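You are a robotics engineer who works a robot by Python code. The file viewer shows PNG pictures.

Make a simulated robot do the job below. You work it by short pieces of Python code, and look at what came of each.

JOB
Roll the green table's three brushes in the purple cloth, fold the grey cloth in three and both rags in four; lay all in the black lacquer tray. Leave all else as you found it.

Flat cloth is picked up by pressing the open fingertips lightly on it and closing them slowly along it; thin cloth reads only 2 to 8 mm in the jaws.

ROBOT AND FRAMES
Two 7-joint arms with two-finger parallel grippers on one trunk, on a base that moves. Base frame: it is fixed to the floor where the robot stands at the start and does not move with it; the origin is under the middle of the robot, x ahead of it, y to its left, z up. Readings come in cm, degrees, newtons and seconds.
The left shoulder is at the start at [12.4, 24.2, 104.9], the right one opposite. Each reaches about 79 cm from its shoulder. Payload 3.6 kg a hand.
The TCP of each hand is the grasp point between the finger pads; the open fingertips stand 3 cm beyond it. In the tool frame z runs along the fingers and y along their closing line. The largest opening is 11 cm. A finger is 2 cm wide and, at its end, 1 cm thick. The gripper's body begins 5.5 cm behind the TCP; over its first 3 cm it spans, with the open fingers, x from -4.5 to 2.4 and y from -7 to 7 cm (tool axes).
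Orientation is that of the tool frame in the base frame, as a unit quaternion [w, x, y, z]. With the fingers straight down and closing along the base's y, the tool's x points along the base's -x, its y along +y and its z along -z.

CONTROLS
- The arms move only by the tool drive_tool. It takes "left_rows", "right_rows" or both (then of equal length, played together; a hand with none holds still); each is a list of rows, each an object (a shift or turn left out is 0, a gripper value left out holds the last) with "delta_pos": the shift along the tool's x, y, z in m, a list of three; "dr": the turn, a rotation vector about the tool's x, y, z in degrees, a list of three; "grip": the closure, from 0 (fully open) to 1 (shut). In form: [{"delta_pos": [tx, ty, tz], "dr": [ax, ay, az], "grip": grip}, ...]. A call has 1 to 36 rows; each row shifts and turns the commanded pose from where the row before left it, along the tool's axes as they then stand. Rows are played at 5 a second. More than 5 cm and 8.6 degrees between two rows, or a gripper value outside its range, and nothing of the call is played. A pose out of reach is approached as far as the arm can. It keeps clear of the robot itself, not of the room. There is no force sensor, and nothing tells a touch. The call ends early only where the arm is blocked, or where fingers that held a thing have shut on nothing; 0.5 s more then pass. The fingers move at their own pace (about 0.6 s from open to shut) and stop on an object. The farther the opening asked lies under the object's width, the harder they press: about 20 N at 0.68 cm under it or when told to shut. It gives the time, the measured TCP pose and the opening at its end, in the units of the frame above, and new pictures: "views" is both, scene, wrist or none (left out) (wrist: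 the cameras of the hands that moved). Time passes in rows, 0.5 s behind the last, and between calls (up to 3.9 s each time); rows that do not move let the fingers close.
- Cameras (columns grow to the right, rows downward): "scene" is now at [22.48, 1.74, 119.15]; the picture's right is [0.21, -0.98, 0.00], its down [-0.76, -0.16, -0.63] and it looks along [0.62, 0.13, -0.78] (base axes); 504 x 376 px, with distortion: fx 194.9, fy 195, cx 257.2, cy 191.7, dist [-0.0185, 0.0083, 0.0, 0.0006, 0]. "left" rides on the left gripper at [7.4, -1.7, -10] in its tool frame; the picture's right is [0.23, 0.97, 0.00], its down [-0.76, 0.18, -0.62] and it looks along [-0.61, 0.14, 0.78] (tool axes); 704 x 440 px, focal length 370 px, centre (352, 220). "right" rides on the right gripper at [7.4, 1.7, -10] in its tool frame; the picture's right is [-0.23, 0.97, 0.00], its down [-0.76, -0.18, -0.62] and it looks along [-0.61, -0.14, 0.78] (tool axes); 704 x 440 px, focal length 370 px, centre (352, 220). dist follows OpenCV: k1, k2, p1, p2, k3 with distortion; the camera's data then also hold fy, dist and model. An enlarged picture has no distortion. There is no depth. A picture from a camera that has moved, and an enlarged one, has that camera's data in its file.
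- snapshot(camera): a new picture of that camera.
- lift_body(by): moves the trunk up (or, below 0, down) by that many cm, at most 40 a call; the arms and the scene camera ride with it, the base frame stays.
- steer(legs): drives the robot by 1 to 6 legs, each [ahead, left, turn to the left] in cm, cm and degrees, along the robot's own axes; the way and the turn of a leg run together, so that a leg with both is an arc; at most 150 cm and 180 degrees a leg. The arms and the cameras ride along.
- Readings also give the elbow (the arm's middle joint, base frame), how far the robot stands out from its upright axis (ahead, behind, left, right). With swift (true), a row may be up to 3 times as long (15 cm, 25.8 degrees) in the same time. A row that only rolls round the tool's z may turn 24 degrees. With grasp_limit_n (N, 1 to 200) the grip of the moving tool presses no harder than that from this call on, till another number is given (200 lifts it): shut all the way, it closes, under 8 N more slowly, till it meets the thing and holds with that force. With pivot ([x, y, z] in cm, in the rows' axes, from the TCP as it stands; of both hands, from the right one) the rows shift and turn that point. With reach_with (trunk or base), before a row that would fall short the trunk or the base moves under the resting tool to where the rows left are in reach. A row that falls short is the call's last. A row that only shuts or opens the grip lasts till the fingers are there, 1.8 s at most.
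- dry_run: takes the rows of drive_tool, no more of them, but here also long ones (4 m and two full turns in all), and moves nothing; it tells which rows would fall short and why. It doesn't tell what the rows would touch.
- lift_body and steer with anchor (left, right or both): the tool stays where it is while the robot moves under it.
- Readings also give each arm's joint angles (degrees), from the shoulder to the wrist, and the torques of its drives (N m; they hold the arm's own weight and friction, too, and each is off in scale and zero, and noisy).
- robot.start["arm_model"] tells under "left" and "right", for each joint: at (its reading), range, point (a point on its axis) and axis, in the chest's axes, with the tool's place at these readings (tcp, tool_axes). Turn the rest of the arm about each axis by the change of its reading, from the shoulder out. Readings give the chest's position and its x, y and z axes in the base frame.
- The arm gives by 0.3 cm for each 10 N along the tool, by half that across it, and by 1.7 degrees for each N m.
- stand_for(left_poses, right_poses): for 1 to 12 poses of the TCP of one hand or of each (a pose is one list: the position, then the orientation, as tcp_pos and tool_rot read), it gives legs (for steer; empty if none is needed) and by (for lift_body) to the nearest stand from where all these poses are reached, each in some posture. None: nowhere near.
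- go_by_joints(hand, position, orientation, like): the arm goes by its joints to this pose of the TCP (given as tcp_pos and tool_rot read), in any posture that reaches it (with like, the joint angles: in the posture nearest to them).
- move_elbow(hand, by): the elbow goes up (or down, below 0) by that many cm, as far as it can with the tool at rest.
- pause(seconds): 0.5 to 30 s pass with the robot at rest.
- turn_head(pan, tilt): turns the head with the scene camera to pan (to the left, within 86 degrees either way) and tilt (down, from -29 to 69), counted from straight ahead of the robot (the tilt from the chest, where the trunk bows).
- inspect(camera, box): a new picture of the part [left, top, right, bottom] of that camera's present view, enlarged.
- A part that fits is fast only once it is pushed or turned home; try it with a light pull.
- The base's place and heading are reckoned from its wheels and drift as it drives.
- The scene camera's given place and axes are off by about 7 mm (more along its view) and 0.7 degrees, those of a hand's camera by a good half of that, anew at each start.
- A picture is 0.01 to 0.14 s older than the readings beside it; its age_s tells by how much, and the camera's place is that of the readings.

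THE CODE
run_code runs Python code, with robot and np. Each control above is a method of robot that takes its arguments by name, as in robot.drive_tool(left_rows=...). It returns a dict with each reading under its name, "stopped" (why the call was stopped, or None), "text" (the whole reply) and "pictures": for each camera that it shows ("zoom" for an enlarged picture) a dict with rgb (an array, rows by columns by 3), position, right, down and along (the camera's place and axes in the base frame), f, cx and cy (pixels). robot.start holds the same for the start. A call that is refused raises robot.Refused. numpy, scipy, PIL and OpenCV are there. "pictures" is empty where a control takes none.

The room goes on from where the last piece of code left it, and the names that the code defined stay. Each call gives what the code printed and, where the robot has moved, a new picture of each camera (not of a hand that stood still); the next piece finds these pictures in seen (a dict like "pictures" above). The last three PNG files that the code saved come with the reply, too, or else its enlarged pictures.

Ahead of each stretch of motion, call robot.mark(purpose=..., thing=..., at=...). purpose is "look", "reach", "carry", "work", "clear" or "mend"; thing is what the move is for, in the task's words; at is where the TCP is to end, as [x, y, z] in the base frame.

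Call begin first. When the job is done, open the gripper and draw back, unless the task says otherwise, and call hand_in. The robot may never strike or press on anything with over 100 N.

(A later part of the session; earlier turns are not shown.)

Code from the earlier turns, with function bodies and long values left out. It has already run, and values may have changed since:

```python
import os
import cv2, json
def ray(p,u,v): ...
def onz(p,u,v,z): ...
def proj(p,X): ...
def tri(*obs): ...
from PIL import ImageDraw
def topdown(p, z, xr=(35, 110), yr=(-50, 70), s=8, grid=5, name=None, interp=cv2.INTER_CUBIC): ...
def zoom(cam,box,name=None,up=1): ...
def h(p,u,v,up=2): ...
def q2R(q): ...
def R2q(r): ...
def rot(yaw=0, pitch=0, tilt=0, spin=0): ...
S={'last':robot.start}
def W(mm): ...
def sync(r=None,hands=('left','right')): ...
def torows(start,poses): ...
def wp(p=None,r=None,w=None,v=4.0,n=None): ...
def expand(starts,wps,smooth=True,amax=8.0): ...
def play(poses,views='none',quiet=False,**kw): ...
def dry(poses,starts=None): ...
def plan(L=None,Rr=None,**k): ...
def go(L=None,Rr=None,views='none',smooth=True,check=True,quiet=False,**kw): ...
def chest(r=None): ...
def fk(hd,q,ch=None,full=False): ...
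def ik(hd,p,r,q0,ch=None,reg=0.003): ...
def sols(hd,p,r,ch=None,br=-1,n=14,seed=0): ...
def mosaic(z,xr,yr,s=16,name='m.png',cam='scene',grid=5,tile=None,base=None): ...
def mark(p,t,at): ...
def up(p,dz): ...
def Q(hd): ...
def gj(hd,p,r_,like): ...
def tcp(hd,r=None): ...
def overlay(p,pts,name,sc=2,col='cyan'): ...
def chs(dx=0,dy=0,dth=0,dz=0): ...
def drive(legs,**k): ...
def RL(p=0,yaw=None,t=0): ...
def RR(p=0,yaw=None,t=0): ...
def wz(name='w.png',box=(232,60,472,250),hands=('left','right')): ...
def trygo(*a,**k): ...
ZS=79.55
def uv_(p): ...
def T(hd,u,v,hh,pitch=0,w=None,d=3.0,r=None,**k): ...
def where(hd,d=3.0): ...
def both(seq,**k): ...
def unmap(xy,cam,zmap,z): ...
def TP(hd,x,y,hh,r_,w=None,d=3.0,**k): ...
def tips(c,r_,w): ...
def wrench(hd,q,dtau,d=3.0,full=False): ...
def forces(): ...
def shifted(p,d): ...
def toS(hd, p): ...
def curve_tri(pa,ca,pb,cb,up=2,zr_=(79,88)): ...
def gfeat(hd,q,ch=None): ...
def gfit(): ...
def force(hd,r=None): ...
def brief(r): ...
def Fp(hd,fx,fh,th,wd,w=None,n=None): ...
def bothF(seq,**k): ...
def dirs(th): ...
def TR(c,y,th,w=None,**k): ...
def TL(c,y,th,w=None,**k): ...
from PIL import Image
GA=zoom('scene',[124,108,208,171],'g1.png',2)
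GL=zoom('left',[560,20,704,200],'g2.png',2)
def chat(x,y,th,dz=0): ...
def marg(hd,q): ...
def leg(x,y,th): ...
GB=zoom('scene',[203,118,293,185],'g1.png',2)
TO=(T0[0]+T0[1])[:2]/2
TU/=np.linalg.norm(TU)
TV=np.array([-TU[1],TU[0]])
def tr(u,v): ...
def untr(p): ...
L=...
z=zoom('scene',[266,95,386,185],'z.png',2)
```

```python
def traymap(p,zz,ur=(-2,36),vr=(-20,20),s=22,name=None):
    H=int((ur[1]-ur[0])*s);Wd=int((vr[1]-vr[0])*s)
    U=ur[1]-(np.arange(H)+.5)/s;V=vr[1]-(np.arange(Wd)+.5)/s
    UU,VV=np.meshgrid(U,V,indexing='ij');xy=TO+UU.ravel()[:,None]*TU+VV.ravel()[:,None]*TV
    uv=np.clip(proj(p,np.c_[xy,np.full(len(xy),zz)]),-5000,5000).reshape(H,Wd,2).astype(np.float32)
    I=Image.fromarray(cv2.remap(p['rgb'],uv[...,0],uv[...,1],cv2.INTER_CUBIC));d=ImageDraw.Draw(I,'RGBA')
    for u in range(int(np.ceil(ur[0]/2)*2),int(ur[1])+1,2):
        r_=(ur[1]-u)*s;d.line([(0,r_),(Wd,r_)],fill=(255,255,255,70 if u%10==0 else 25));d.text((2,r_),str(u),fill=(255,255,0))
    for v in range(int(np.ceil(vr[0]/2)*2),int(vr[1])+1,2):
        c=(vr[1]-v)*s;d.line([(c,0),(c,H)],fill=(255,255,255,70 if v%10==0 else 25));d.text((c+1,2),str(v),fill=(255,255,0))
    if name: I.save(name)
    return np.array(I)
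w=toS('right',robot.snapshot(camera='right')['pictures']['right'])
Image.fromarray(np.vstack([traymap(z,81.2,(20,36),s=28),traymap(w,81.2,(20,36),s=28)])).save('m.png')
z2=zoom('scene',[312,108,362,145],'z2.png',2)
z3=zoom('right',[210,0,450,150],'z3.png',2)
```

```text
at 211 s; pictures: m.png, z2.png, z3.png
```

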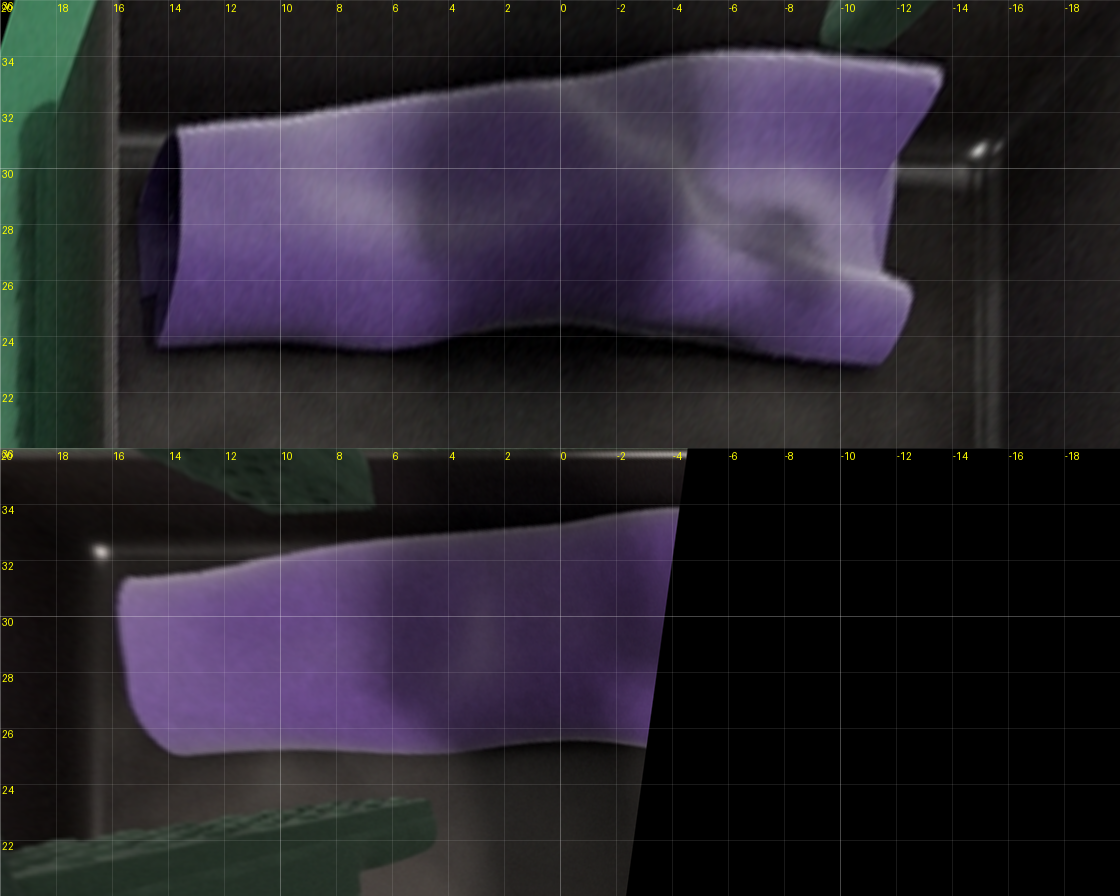

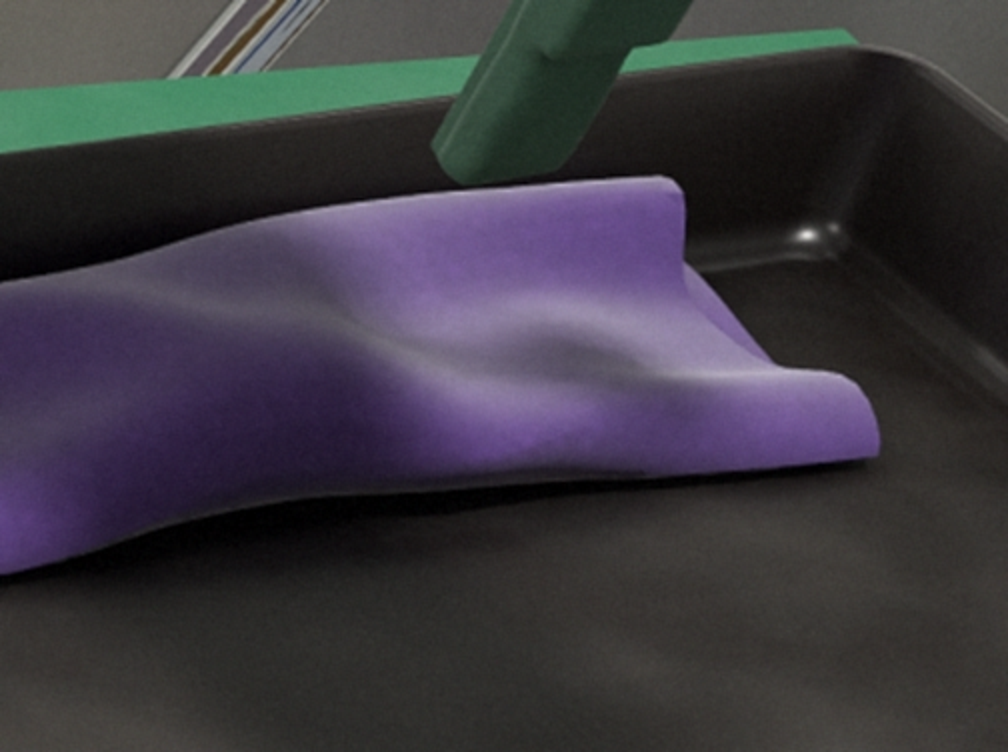

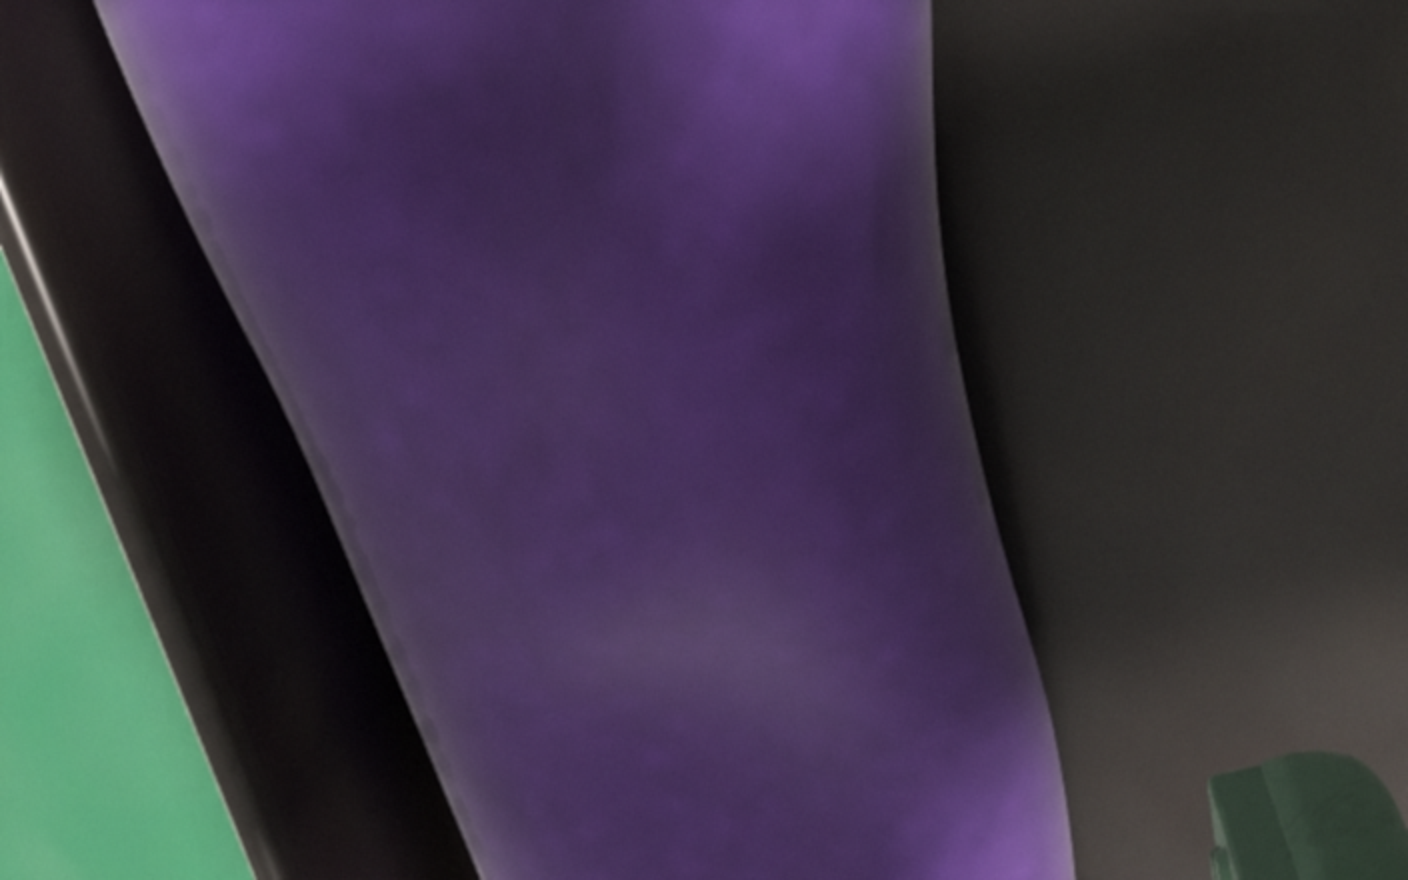

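```python
p0=robot.start['pictures']['scene']
topdown(p0,ZS,xr=(38,100),yr=(-40,64),s=10,name='t0.png')
GC=zoom('scene',[100,145,196,217],'g1.png',2)
OC=zoom('scene',[198,130,270,184],'o1.png',2)
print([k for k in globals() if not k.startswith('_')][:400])
```

```text
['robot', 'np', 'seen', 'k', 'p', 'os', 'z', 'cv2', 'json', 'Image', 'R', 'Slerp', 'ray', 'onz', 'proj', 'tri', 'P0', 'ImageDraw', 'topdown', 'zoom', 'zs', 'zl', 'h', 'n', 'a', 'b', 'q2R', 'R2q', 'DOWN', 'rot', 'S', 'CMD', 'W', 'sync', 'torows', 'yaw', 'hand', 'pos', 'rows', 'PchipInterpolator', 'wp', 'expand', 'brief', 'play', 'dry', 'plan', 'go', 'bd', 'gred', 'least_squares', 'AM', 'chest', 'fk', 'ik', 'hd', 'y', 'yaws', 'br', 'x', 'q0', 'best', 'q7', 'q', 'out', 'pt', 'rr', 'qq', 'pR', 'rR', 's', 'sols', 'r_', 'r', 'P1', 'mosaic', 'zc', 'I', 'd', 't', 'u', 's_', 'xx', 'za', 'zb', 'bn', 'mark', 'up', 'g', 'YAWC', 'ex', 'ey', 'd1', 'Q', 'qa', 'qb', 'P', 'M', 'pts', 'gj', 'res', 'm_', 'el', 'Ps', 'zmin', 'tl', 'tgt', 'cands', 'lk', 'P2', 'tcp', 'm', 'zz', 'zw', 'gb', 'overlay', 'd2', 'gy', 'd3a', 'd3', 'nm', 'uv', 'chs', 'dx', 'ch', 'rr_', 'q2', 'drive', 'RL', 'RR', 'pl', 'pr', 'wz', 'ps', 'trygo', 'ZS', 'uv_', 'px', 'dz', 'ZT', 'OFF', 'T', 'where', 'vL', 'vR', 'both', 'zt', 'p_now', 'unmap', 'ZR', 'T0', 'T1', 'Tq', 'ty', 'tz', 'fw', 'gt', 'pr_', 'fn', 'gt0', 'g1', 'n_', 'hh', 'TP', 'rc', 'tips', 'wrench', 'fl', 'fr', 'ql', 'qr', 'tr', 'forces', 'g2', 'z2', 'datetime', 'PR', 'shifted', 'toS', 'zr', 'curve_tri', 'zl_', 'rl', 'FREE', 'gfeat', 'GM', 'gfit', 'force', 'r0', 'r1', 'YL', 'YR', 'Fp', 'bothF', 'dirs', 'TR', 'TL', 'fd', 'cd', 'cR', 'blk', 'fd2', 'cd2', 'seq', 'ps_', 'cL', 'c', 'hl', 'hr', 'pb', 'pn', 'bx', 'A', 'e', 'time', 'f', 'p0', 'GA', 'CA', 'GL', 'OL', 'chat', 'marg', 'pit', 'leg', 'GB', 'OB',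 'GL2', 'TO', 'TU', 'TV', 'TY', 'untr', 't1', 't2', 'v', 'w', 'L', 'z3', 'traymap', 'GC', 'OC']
at 211 s; pictures: t0.png, g1.png, o1.png
```

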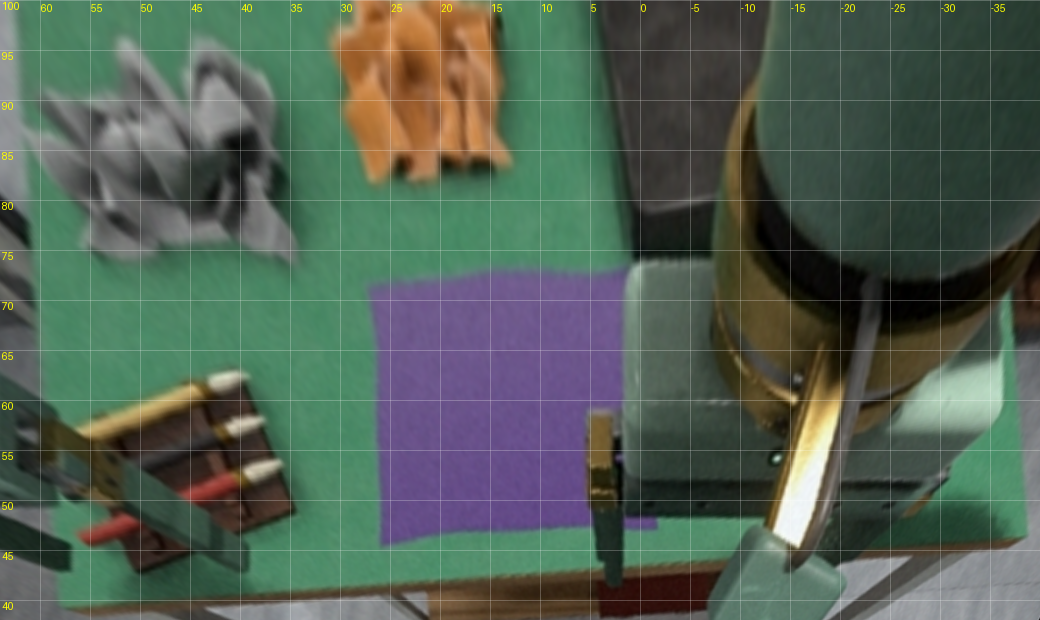

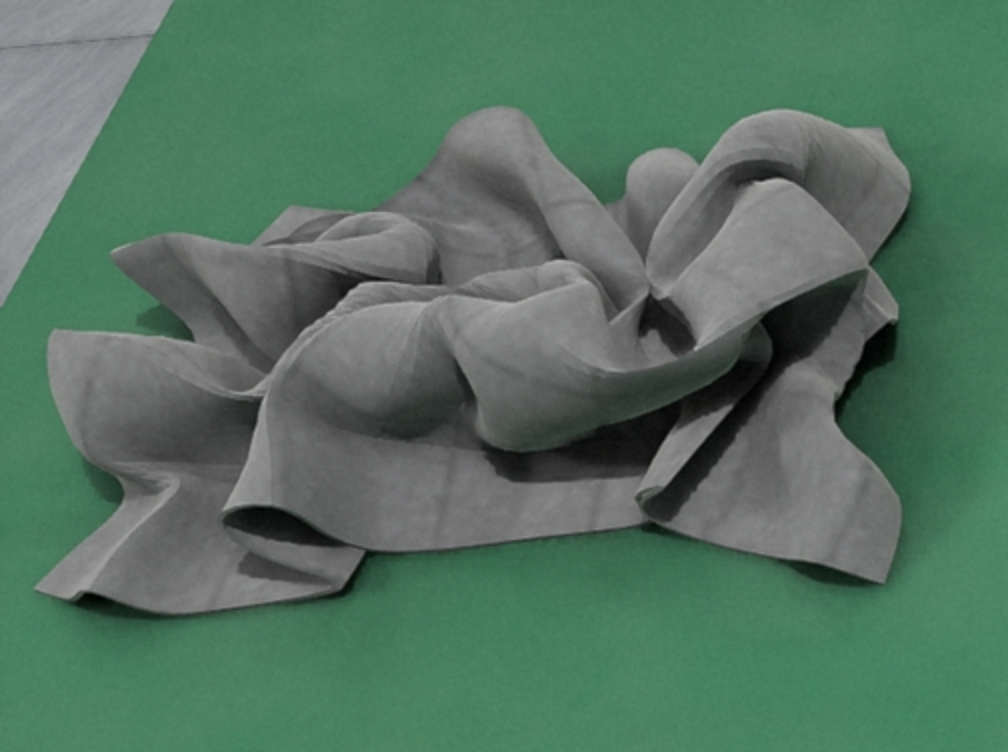

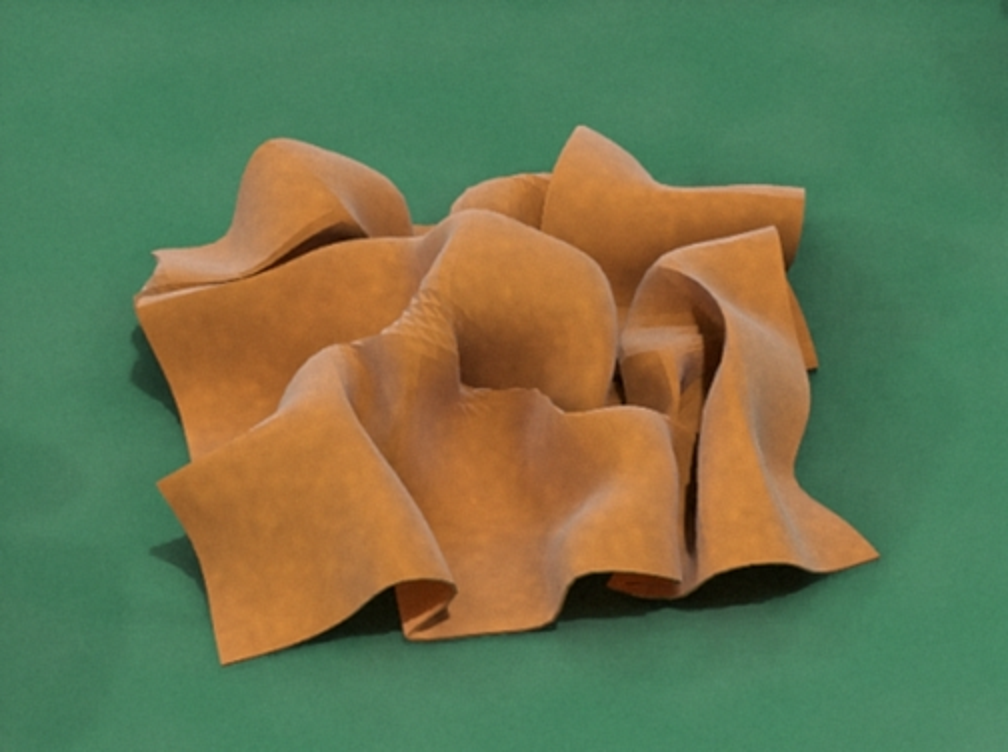

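```python
F={'NR':[(GA,833,622),(GB,746,712),(GC,885,583)],
'NL':[(GB,62,434),(GC,34,588)],
'FR':[(GA,893,218),(GB,895,265),(GC,884,129)],
'Rbump':[(GA,857,555),(GB,787,625),(GC,899,500)],
'R2':[(GA,877,388),(GB,850,458),(GC,896,320)],
'R3':[(GA,849,322),(GB,848,400),(GC,866,266)],
'R4':[(GA,911,262),(GB,905,318),(GC,910,185)],
'L1':[(GA,90,310),(GB,158,216),(GC,52,331)],
'L2':[(GA,152,252),(GB,217,163),(GC,110,255)],
'FL':[(GA,322,243),(GB,360,168),(GC,291,206)]}
for k,v in F.items():
    print(k,tri(*[h(*a) for a in v]), 'onz',[onz(*h(*a),ZS+0.1)[:2] for a in v])
gl=toS('left',GL)
print('NR left cam',onz(*h(gl,764,669),ZS+0.1), tri(h(gl,764,669),h(GA,833,622)))
print('bump',tri(h(gl,945,725),h(GA,857,555)),tri(h(gl,1270,835),h(GA,849,322)))
```

```text
NR (array([73.59, 34.37, 79.09]), [0.16, 0.28, 0.14]) onz [array([73.18, 34.04]), array([72.82, 34.35]), array([73.18, 34.02])]
NL (array([78.42, 59.4 , 75.54]), [0.11, 0.11]) onz [array([74.48, 55.78]), array([74.87, 55.57])]
FR (array([92.7 , 37.51, 79.16]), [0.13, 0.22, 0.16]) onz [array([92.15, 37.26]), array([91.78, 37.43]), array([92.09, 37.11])]
Rbump (array([77.46, 34.89, 78.23]), [0.08, 0.15, 0.17]) onz [array([75.88, 34.12]), array([76.09, 34.58]), array([76.03, 34.12])]
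R2 (array([82.67, 35.26, 80.  ]), [0.09, 0.16, 0.11]) onz [array([83.31, 35.49]), array([82.89, 35.47]), array([83.09, 35.31])]
R3 (array([81.96, 35.24, 82.61]), [0.12, 0.23, 0.12]) onz [array([86.51, 37.16]), array([85.21, 36.42]), array([85.53, 36.57])]
R4 (array([89.33, 36.02, 79.74]), [0.16, 0.2, 0.21]) onz [array([89.76, 36.1 ]), array([89.45, 36.26]), array([89.21, 35.86])]
L1 (array([80.44, 55.56, 83.27]), [0.11, 0.21, 0.12]) onz [array([85.86, 60.  ]), array([84.44, 59.02]), array([84.69, 59.29])]
L2 (array([84.33, 56.08, 82.55]), [0.17, 0.26, 0.1]) onz [array([89.  , 59.57]), array([87.68, 58.88]), array([87.95, 59.01])]
FL (array([90.21, 54.92, 79.24]), [0.11, 0.23, 0.13]) onz [array([89.78, 54.54]), array([89.38, 54.62]), array([89.81, 54.47])]
NR left cam [73.58 34.03 79.65] (array([73.33, 34.08, 79.69]), [0.13, 0.13])
bump (array([76.37, 34.2 , 80.22]), [0.75, 0.75]) (array([81.19, 34.82, 83.6 ]), [0.27, 0.27])
at 211 s; pictures: none, as the robot has not moved
```

```python
sync()
Lw=[TP('left',62,41,10,RL(16,55),4.5),TP('left',75,32.0,5,RL(25,85),3.5,v=3)]
Rw=[TP('right',95,14,11,RR(22,50),4.5),TP('right',90.5,34,7,RR(25,85),3.5,v=3)]
print(dry(plan(Lw,Rw)))
def follow(hd,poses,q=None,ch=None):
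    q=np.array(S['last'][hd+'_joint angles']) if q is None else q;out=[]
    for p_,r_,g_ in poses:
        q,e=ik(hd,p_,r_,q,ch);out.append((q,e))
    return out
ps=plan(Lw,Rw)
for hd in ps:
    o=follow(hd,ps[hd]);q,e=o[-1];print(hd,q.round(),round(e,2),marg(hd,q).min().round(),[a[0].round() for a in fk(hd,q,None,True)[2]][3:6])
```

```text
every row is in reach
left [ 111.  -22.  -98.   41.  122. -125.   75.] 0.0 1.0 [array([ 50.,  38., 106.]), array([ 59.,  35., 106.]), array([ 74.,  23., 105.])]
right [  95.   10.  -47.   41.   98. -104.  -94.] 0.0 33.0 [array([ 68.,   6., 101.]), array([ 76.,  11., 101.]), array([ 89.,  25., 107.])]
at 211 s; pictures: scene
```

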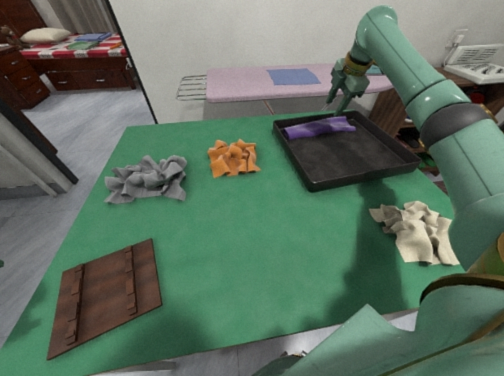

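```python
Lw=[TP('left',63,40,10,RL(14,45),4.5),TP('left',74.2,33.6,4.5,RL(18,65),3.8,v=3)]
Rw=[TP('right',95,14,11,RR(20,55),4.5),TP('right',90.8,35.2,6.5,RR(22,98),3.8,v=3)]
mark('reach','grey cloth',Lw[-1]['p'])
go(Lw,Rw)
ps=wz('w.png',box=(212,40,492,270))
Image.fromarray(ps[0]['rgb']).resize((1408,880),Image.BICUBIC).save('l.png');Image.fromarray(ps[1]['rgb']).resize((1408,880),Image.BICUBIC).save('r.png')
import os;os.remove('w.png')
```

```text
right hand would fall short: row 15 (row 15: the arm is stretched; short by 1.3 cm and 3.0 degrees; the last pose is in reach with the trunk moved by -5.0 cm; with reach_with the robot looks for a place from which the rows are in reach)
Traceback (most recent call last):
  File "code106", line 4, in <module>
    go(Lw,Rw)
    ~~^^^^^^^
  File "code6", line 63, in go
    if 'every row is in reach' not in t or 'short' in t: print(t); raise RuntimeError('not in reach')
                                                                   ^^^^^^^^^^^^^^^^^^^^^^^^^^^^^^^^^^
RuntimeError: not in reach
at 211 s; pictures: scene
```

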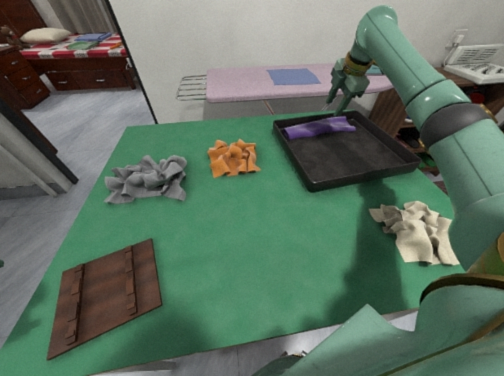

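```python
Lw=[TP('left',63,40,10,RL(14,45),4.5),TP('left',74.2,33.6,4.5,RL(18,65),3.8,v=3)]
Rw=[TP('right',95,14,11,RR(20,50),4.5),TP('right',90.5,34.5,6.5,RR(25,86),3.8,v=3)]
mark('reach','grey cloth',Lw[-1]['p'])
go(Lw,Rw)
def wz2(box=(212,40,492,270),hands=('left','right'),up=2):
    out=[]
    for hd in hands:
        b=box[hd] if isinstance(box,dict) else box
        out.append(toS(hd,zoom(hd,b,hd[0]+'.png',up)))
    return out
ps=wz2()
```

```text
t=214.2 stopped=None
 left: [73.74, 32.71, 87.69] err=[-0.07 -0.05  0.06] tip_h=4.56 w=3.78 F=[-0.9  0.1  0.5] q=[ 107   -8  -89   63  114 -120   60]
 right: [89.66, 33.16, 89.0] err=[-0.3  -0.05 -0.09] tip_h=6.41 w=3.83 F=[-1.1 -1.   1.1] q=[  95    8  -45   40   97 -104  -96]
at 214 s; pictures: scene, right, left, l.png, r.png
```

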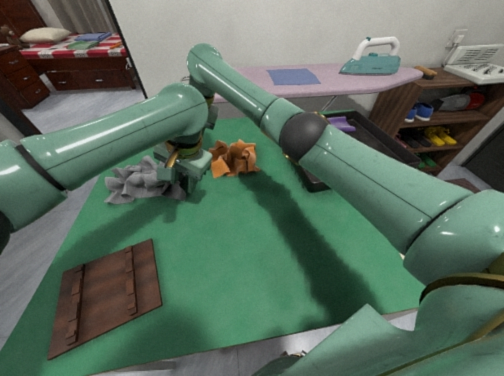

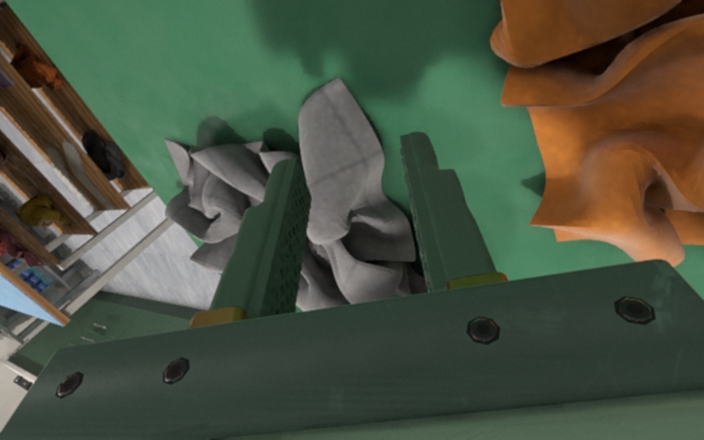

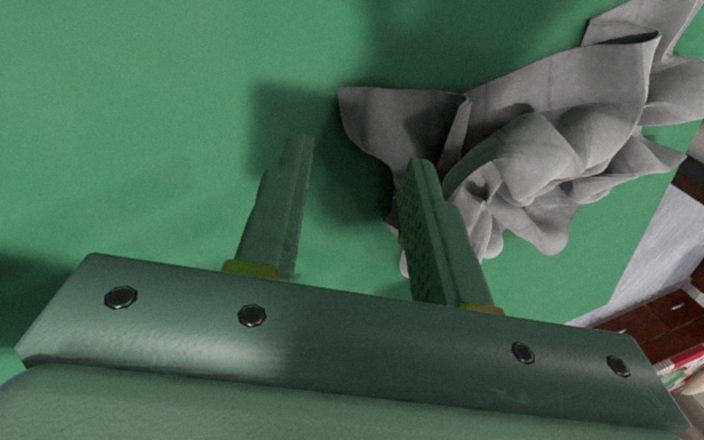

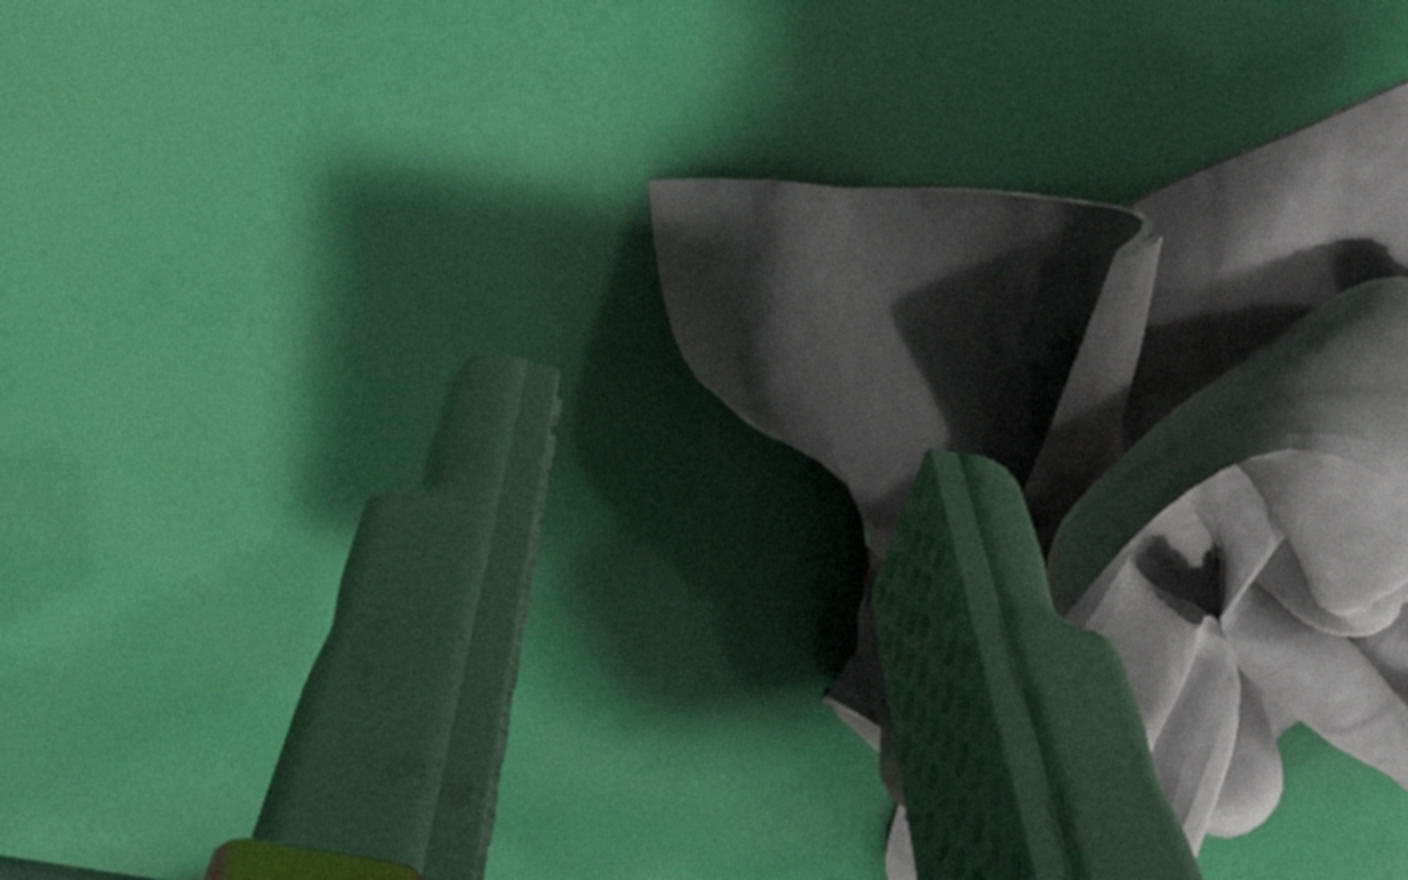

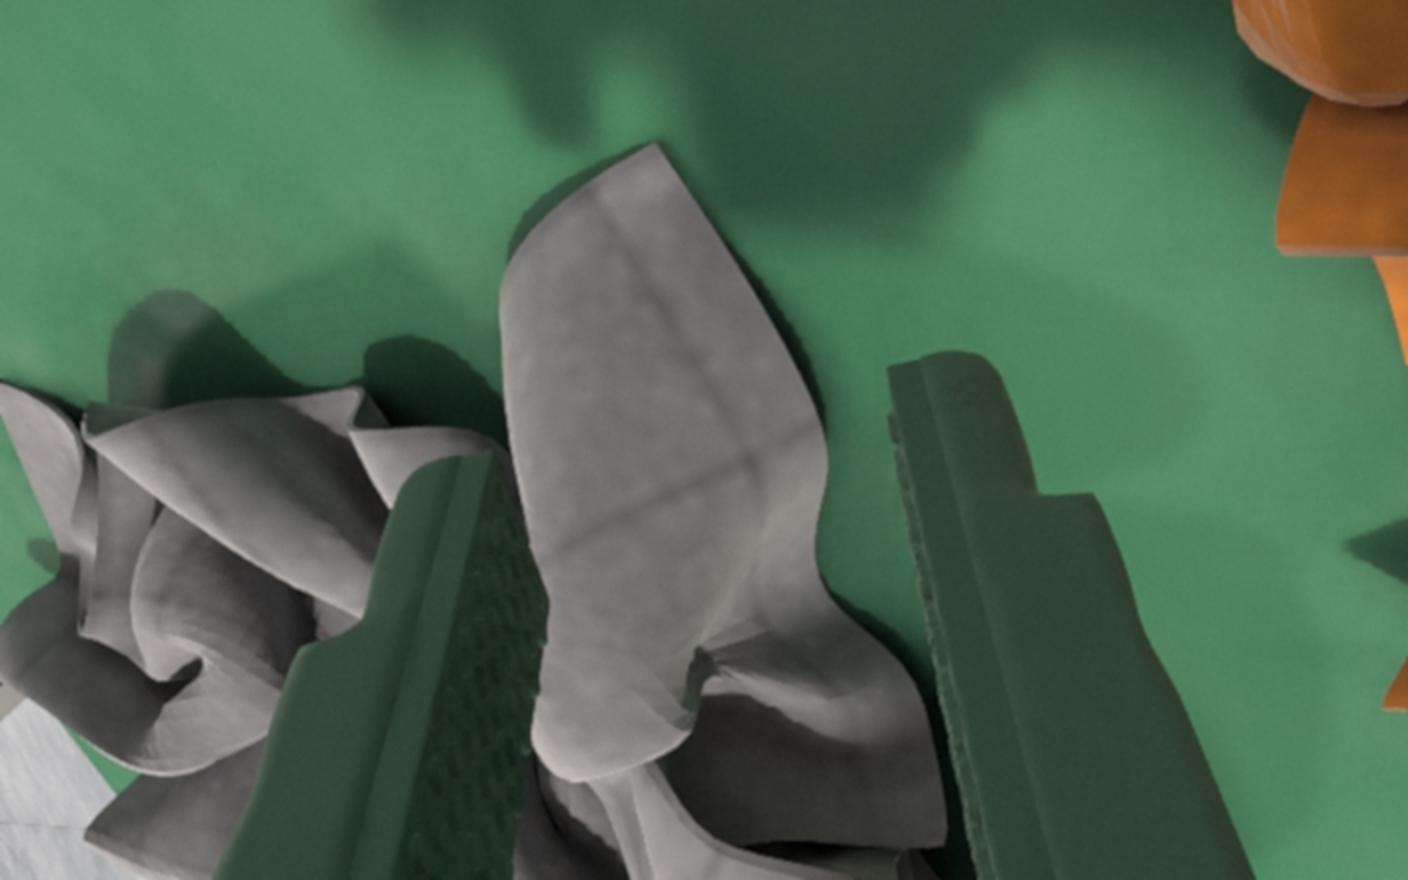

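```python
zl,zr=ps
print('NR',onz(*h(zl,650,181),ZS+0.1),'FR',onz(*h(zr,657,143),ZS+0.1), tri(h(zr,657,143),h(GC,884,129)),tri(h(zl,650,181),h(GC,885,583)))
print(zl['position'],zr['position'])
for uv in [(668,320),(697,375),(760,427),(845,482),(760,179),(850,187),(1040,197),(1135,210)]: print('L',uv,onz(*h(zl,*uv),ZS+0.1)[:2],onz(*h(zl,*uv),ZS+1.1)[:2])
for uv in [(740,270),(815,410),(828,465),(817,560),(905,670),(945,840),(595,178),(530,235),(502,300)]: print('R',uv,onz(*h(zr,*uv),ZS+0.1)[:2],onz(*h(zr,*uv),ZS+1.1)[:2])
```

```text
NR [73.21 34.51 79.65] FR [91.8  37.81 79.65] (array([91.92, 37.29, 79.94]), [0.29, 0.29]) (array([73.67, 34.48, 78.94]), [0.2, 0.2])
[65.03 31.38 96.43] [97.21 27.04 97.22]
L (668, 320) [75.16 34.33] [74.56 34.15]
L (697, 375) [76.14 34.55] [75.48 34.36]
L (760, 427) [77.34 35.3 ] [76.61 35.07]
L (845, 482) [78.87 36.46] [78.04 36.16]
L (760, 179) [73.65 35.92] [73.14 35.65]
L (850, 187) [74.17 37.11] [73.62 36.77]
L (1040, 197) [75.24 39.84] [74.63 39.34]
L (1135, 210) [75.94 41.32] [75.29 40.73]
R (740, 270) [89.83 37.09] [90.25 36.52]
R (815, 410) [87.48 36.49] [88.04 35.95]
R (828, 465) [86.5  36.52] [87.11 35.98]
R (817, 560) [84.67 37.18] [85.38 36.61]
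R (905, 670) [82.36 36.1 ] [83.21 35.59]
R (945, 840) [78.19 36.18] [79.27 35.66]
R (595, 178) [91.45 39.  ] [91.78 38.32]
R (530, 235) [90.74 40.48] [91.11 39.71]
R (502, 300) [89.74 41.47] [90.17 40.65]
at 214 s; pictures: none, as the robot has not moved
```

```python
def dv(a): return np.array([np.cos(np.radians(a)),np.sin(np.radians(a))])
C=np.array([73.21,34.51]);c=C+1.75*dv(50)+1.0*dv(-40);print(c)
Lw=[TP('left',*c,1.8,RL(0,50),4.0,v=1.5),TP('left',*c,-0.15,RL(0,50),4.0,v=0.7)]
mark('reach','grey cloth',Lw[-1]['p'])
go(Lw,None)
ps=wz2(hands=('left',))
```

```text
[75.1  35.21]
t=216.0 stopped=None
 left: [75.13, 35.27, 83.42] err=[0.03 0.06 0.29] tip_h=0.14 w=3.81 F=[-0.4  2.2  7.5] q=[  99   -6  -79   50  113 -115   28]
 right: [89.63, 33.14, 88.98] err=[-0.33 -0.07 -0.11] tip_h=6.39 w=3.83 F=[-0.1 -0.1 -0.4] q=[  95    8  -45   40   97 -104  -96]
at 216 s; pictures: scene, left, l.png
```

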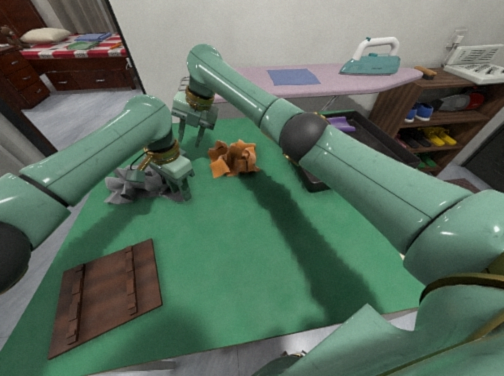

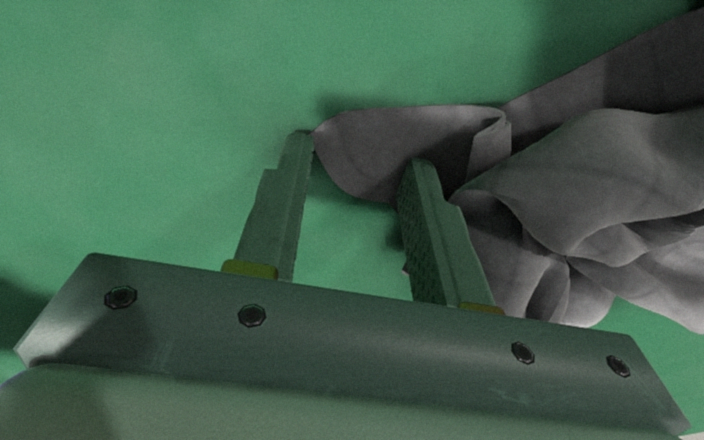

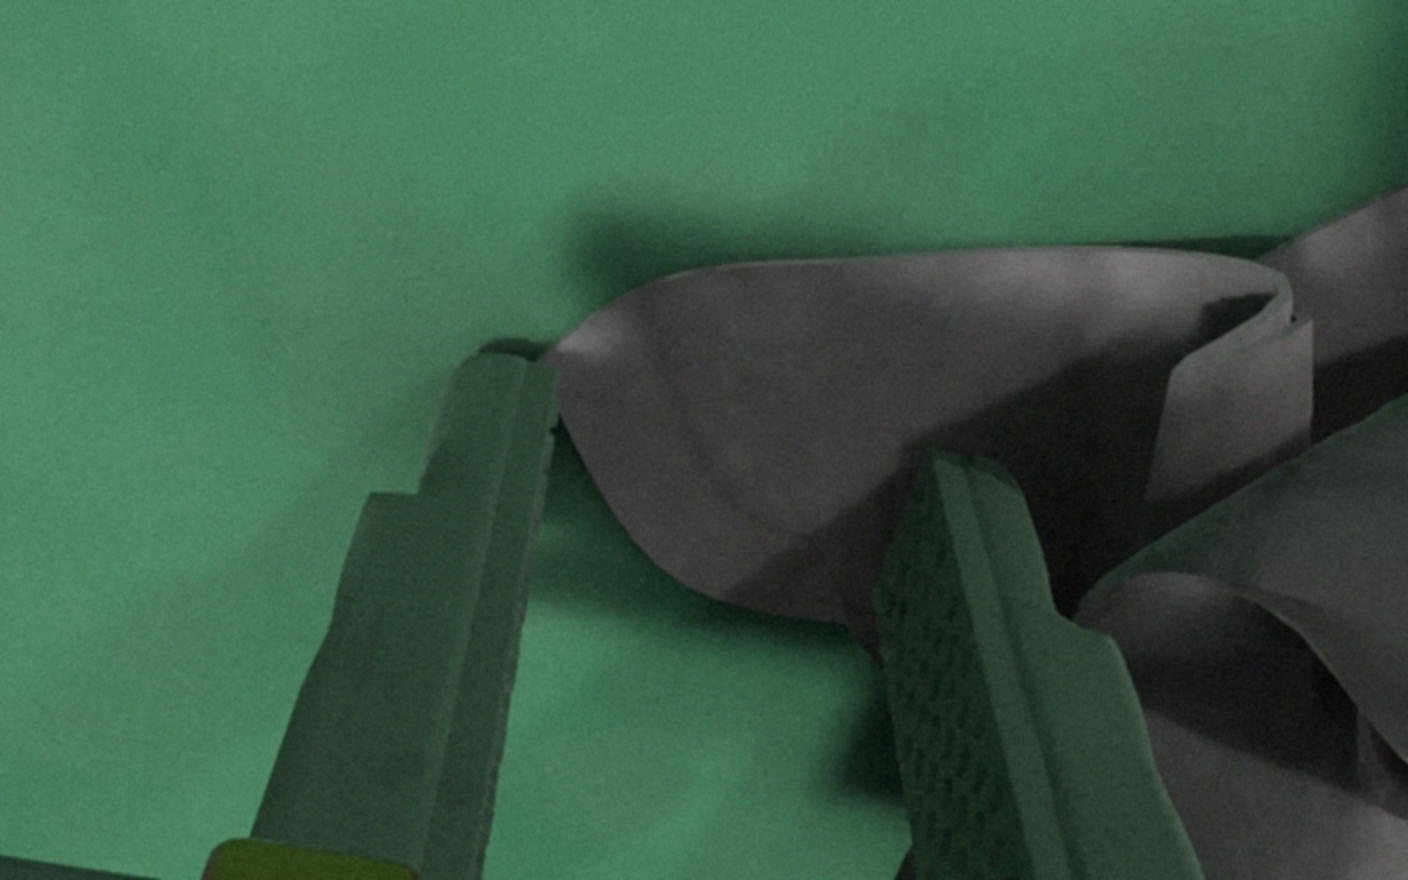

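```python
Lw=[TP('left',*c,-0.14,RL(0,50),1.0,n=6),TP('left',*c,-0.05,RL(0,50),0.0,n=3)]
mark('reach','grey cloth',Lw[-1]['p'])
trygo(Lw,None)
ps=wz2(hands=('left',),box=(272,70,452,220))
```

```text
t=224.7 stopped=None
 left: [75.09, 35.19, 83.42] err=[-0.01 -0.02  0.19] tip_h=0.14 w=0.2 F=[-1.4  1.1  5. ] q=[  99   -6  -78   50  114 -115   27]
 right: [89.63, 33.15, 89.01] err=[-0.33 -0.06 -0.08] tip_h=6.42 w=3.83 F=[-0.4 -0.4  0.3] q=[  95    8  -45   40   97 -104  -96]
at 225 s; pictures: scene, left, l.png
```

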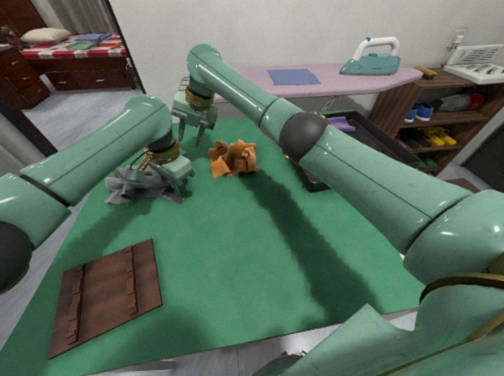

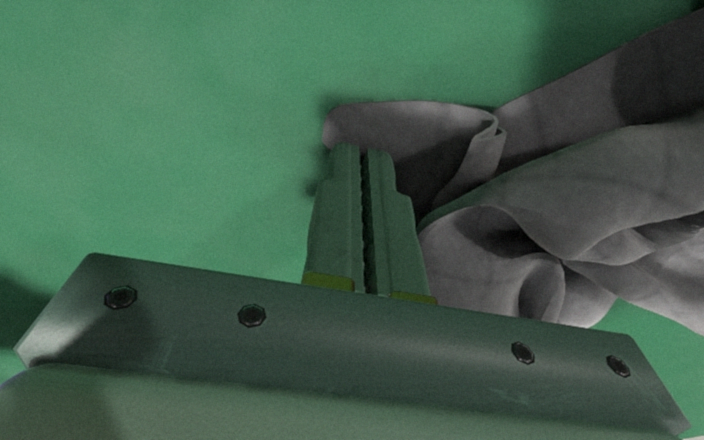

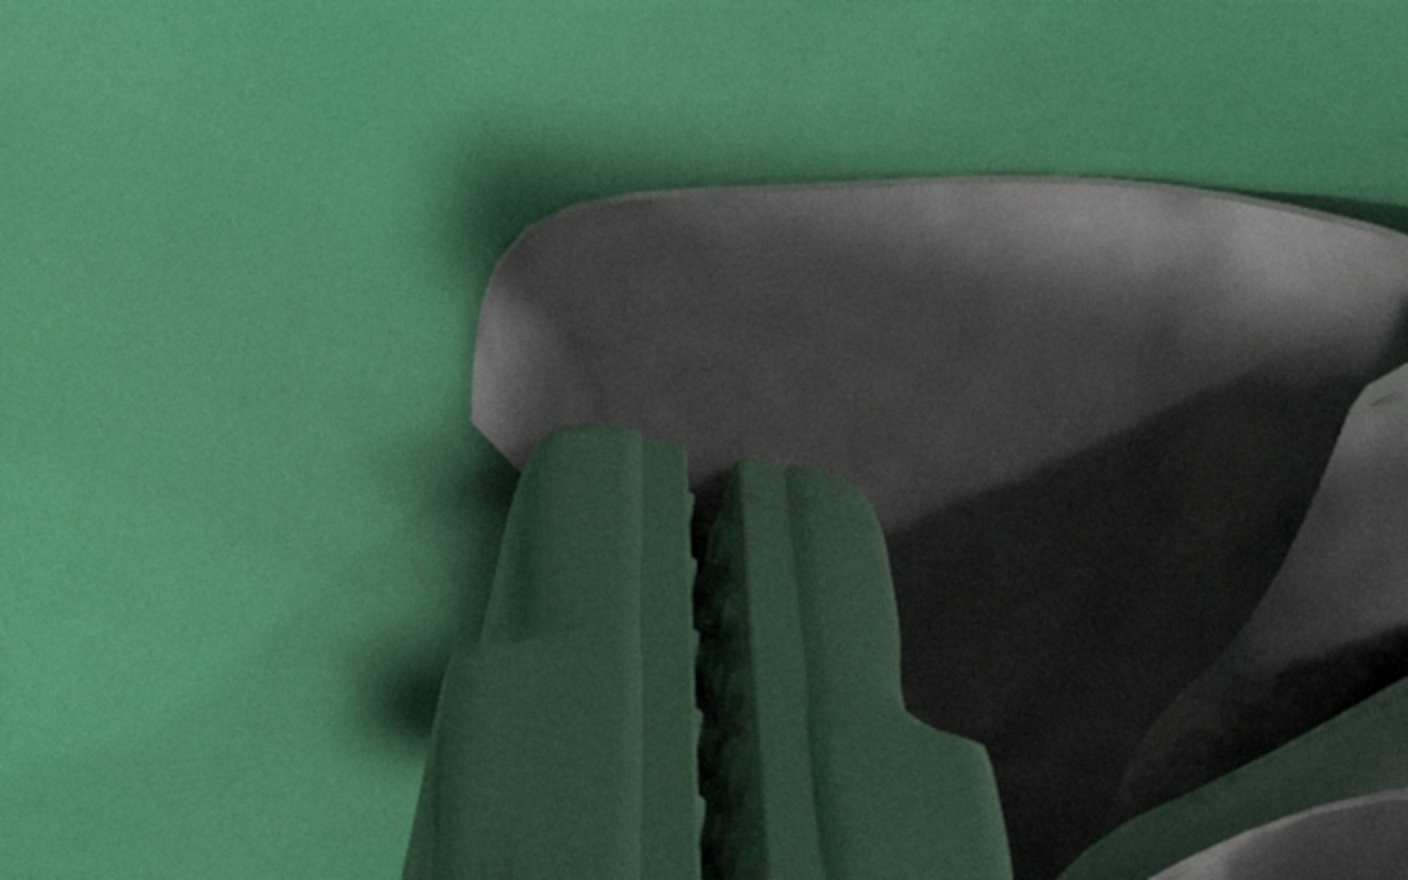

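```python
Lw=[TP('left',*c,2.2,RL(0,50),0.0,v=1.0)]
mark('reach','grey cloth',Lw[-1]['p'])
trygo(Lw,None)
ps=wz2(hands=('left',),box=(242,50,502,260))
z=zoom('scene',[150,165,210,210],'z.png',2)
```

```text
t=225.8 stopped=None
 left: [75.16, 35.21, 85.52] err=[0.06 0.   0.04] tip_h=2.24 w=0.0 F=[ 0.5  0.2 -0.7] q=[ 101   -6  -78   50  117 -118   29]
 right: [89.68, 33.15, 88.99] err=[-0.28 -0.06 -0.1 ] tip_h=6.40 w=3.83 F=[-0.2 -0.5  0.4] q=[  95    8  -45   40   97 -104  -96]
at 226 s; pictures: scene, left, l.png, z.png
```

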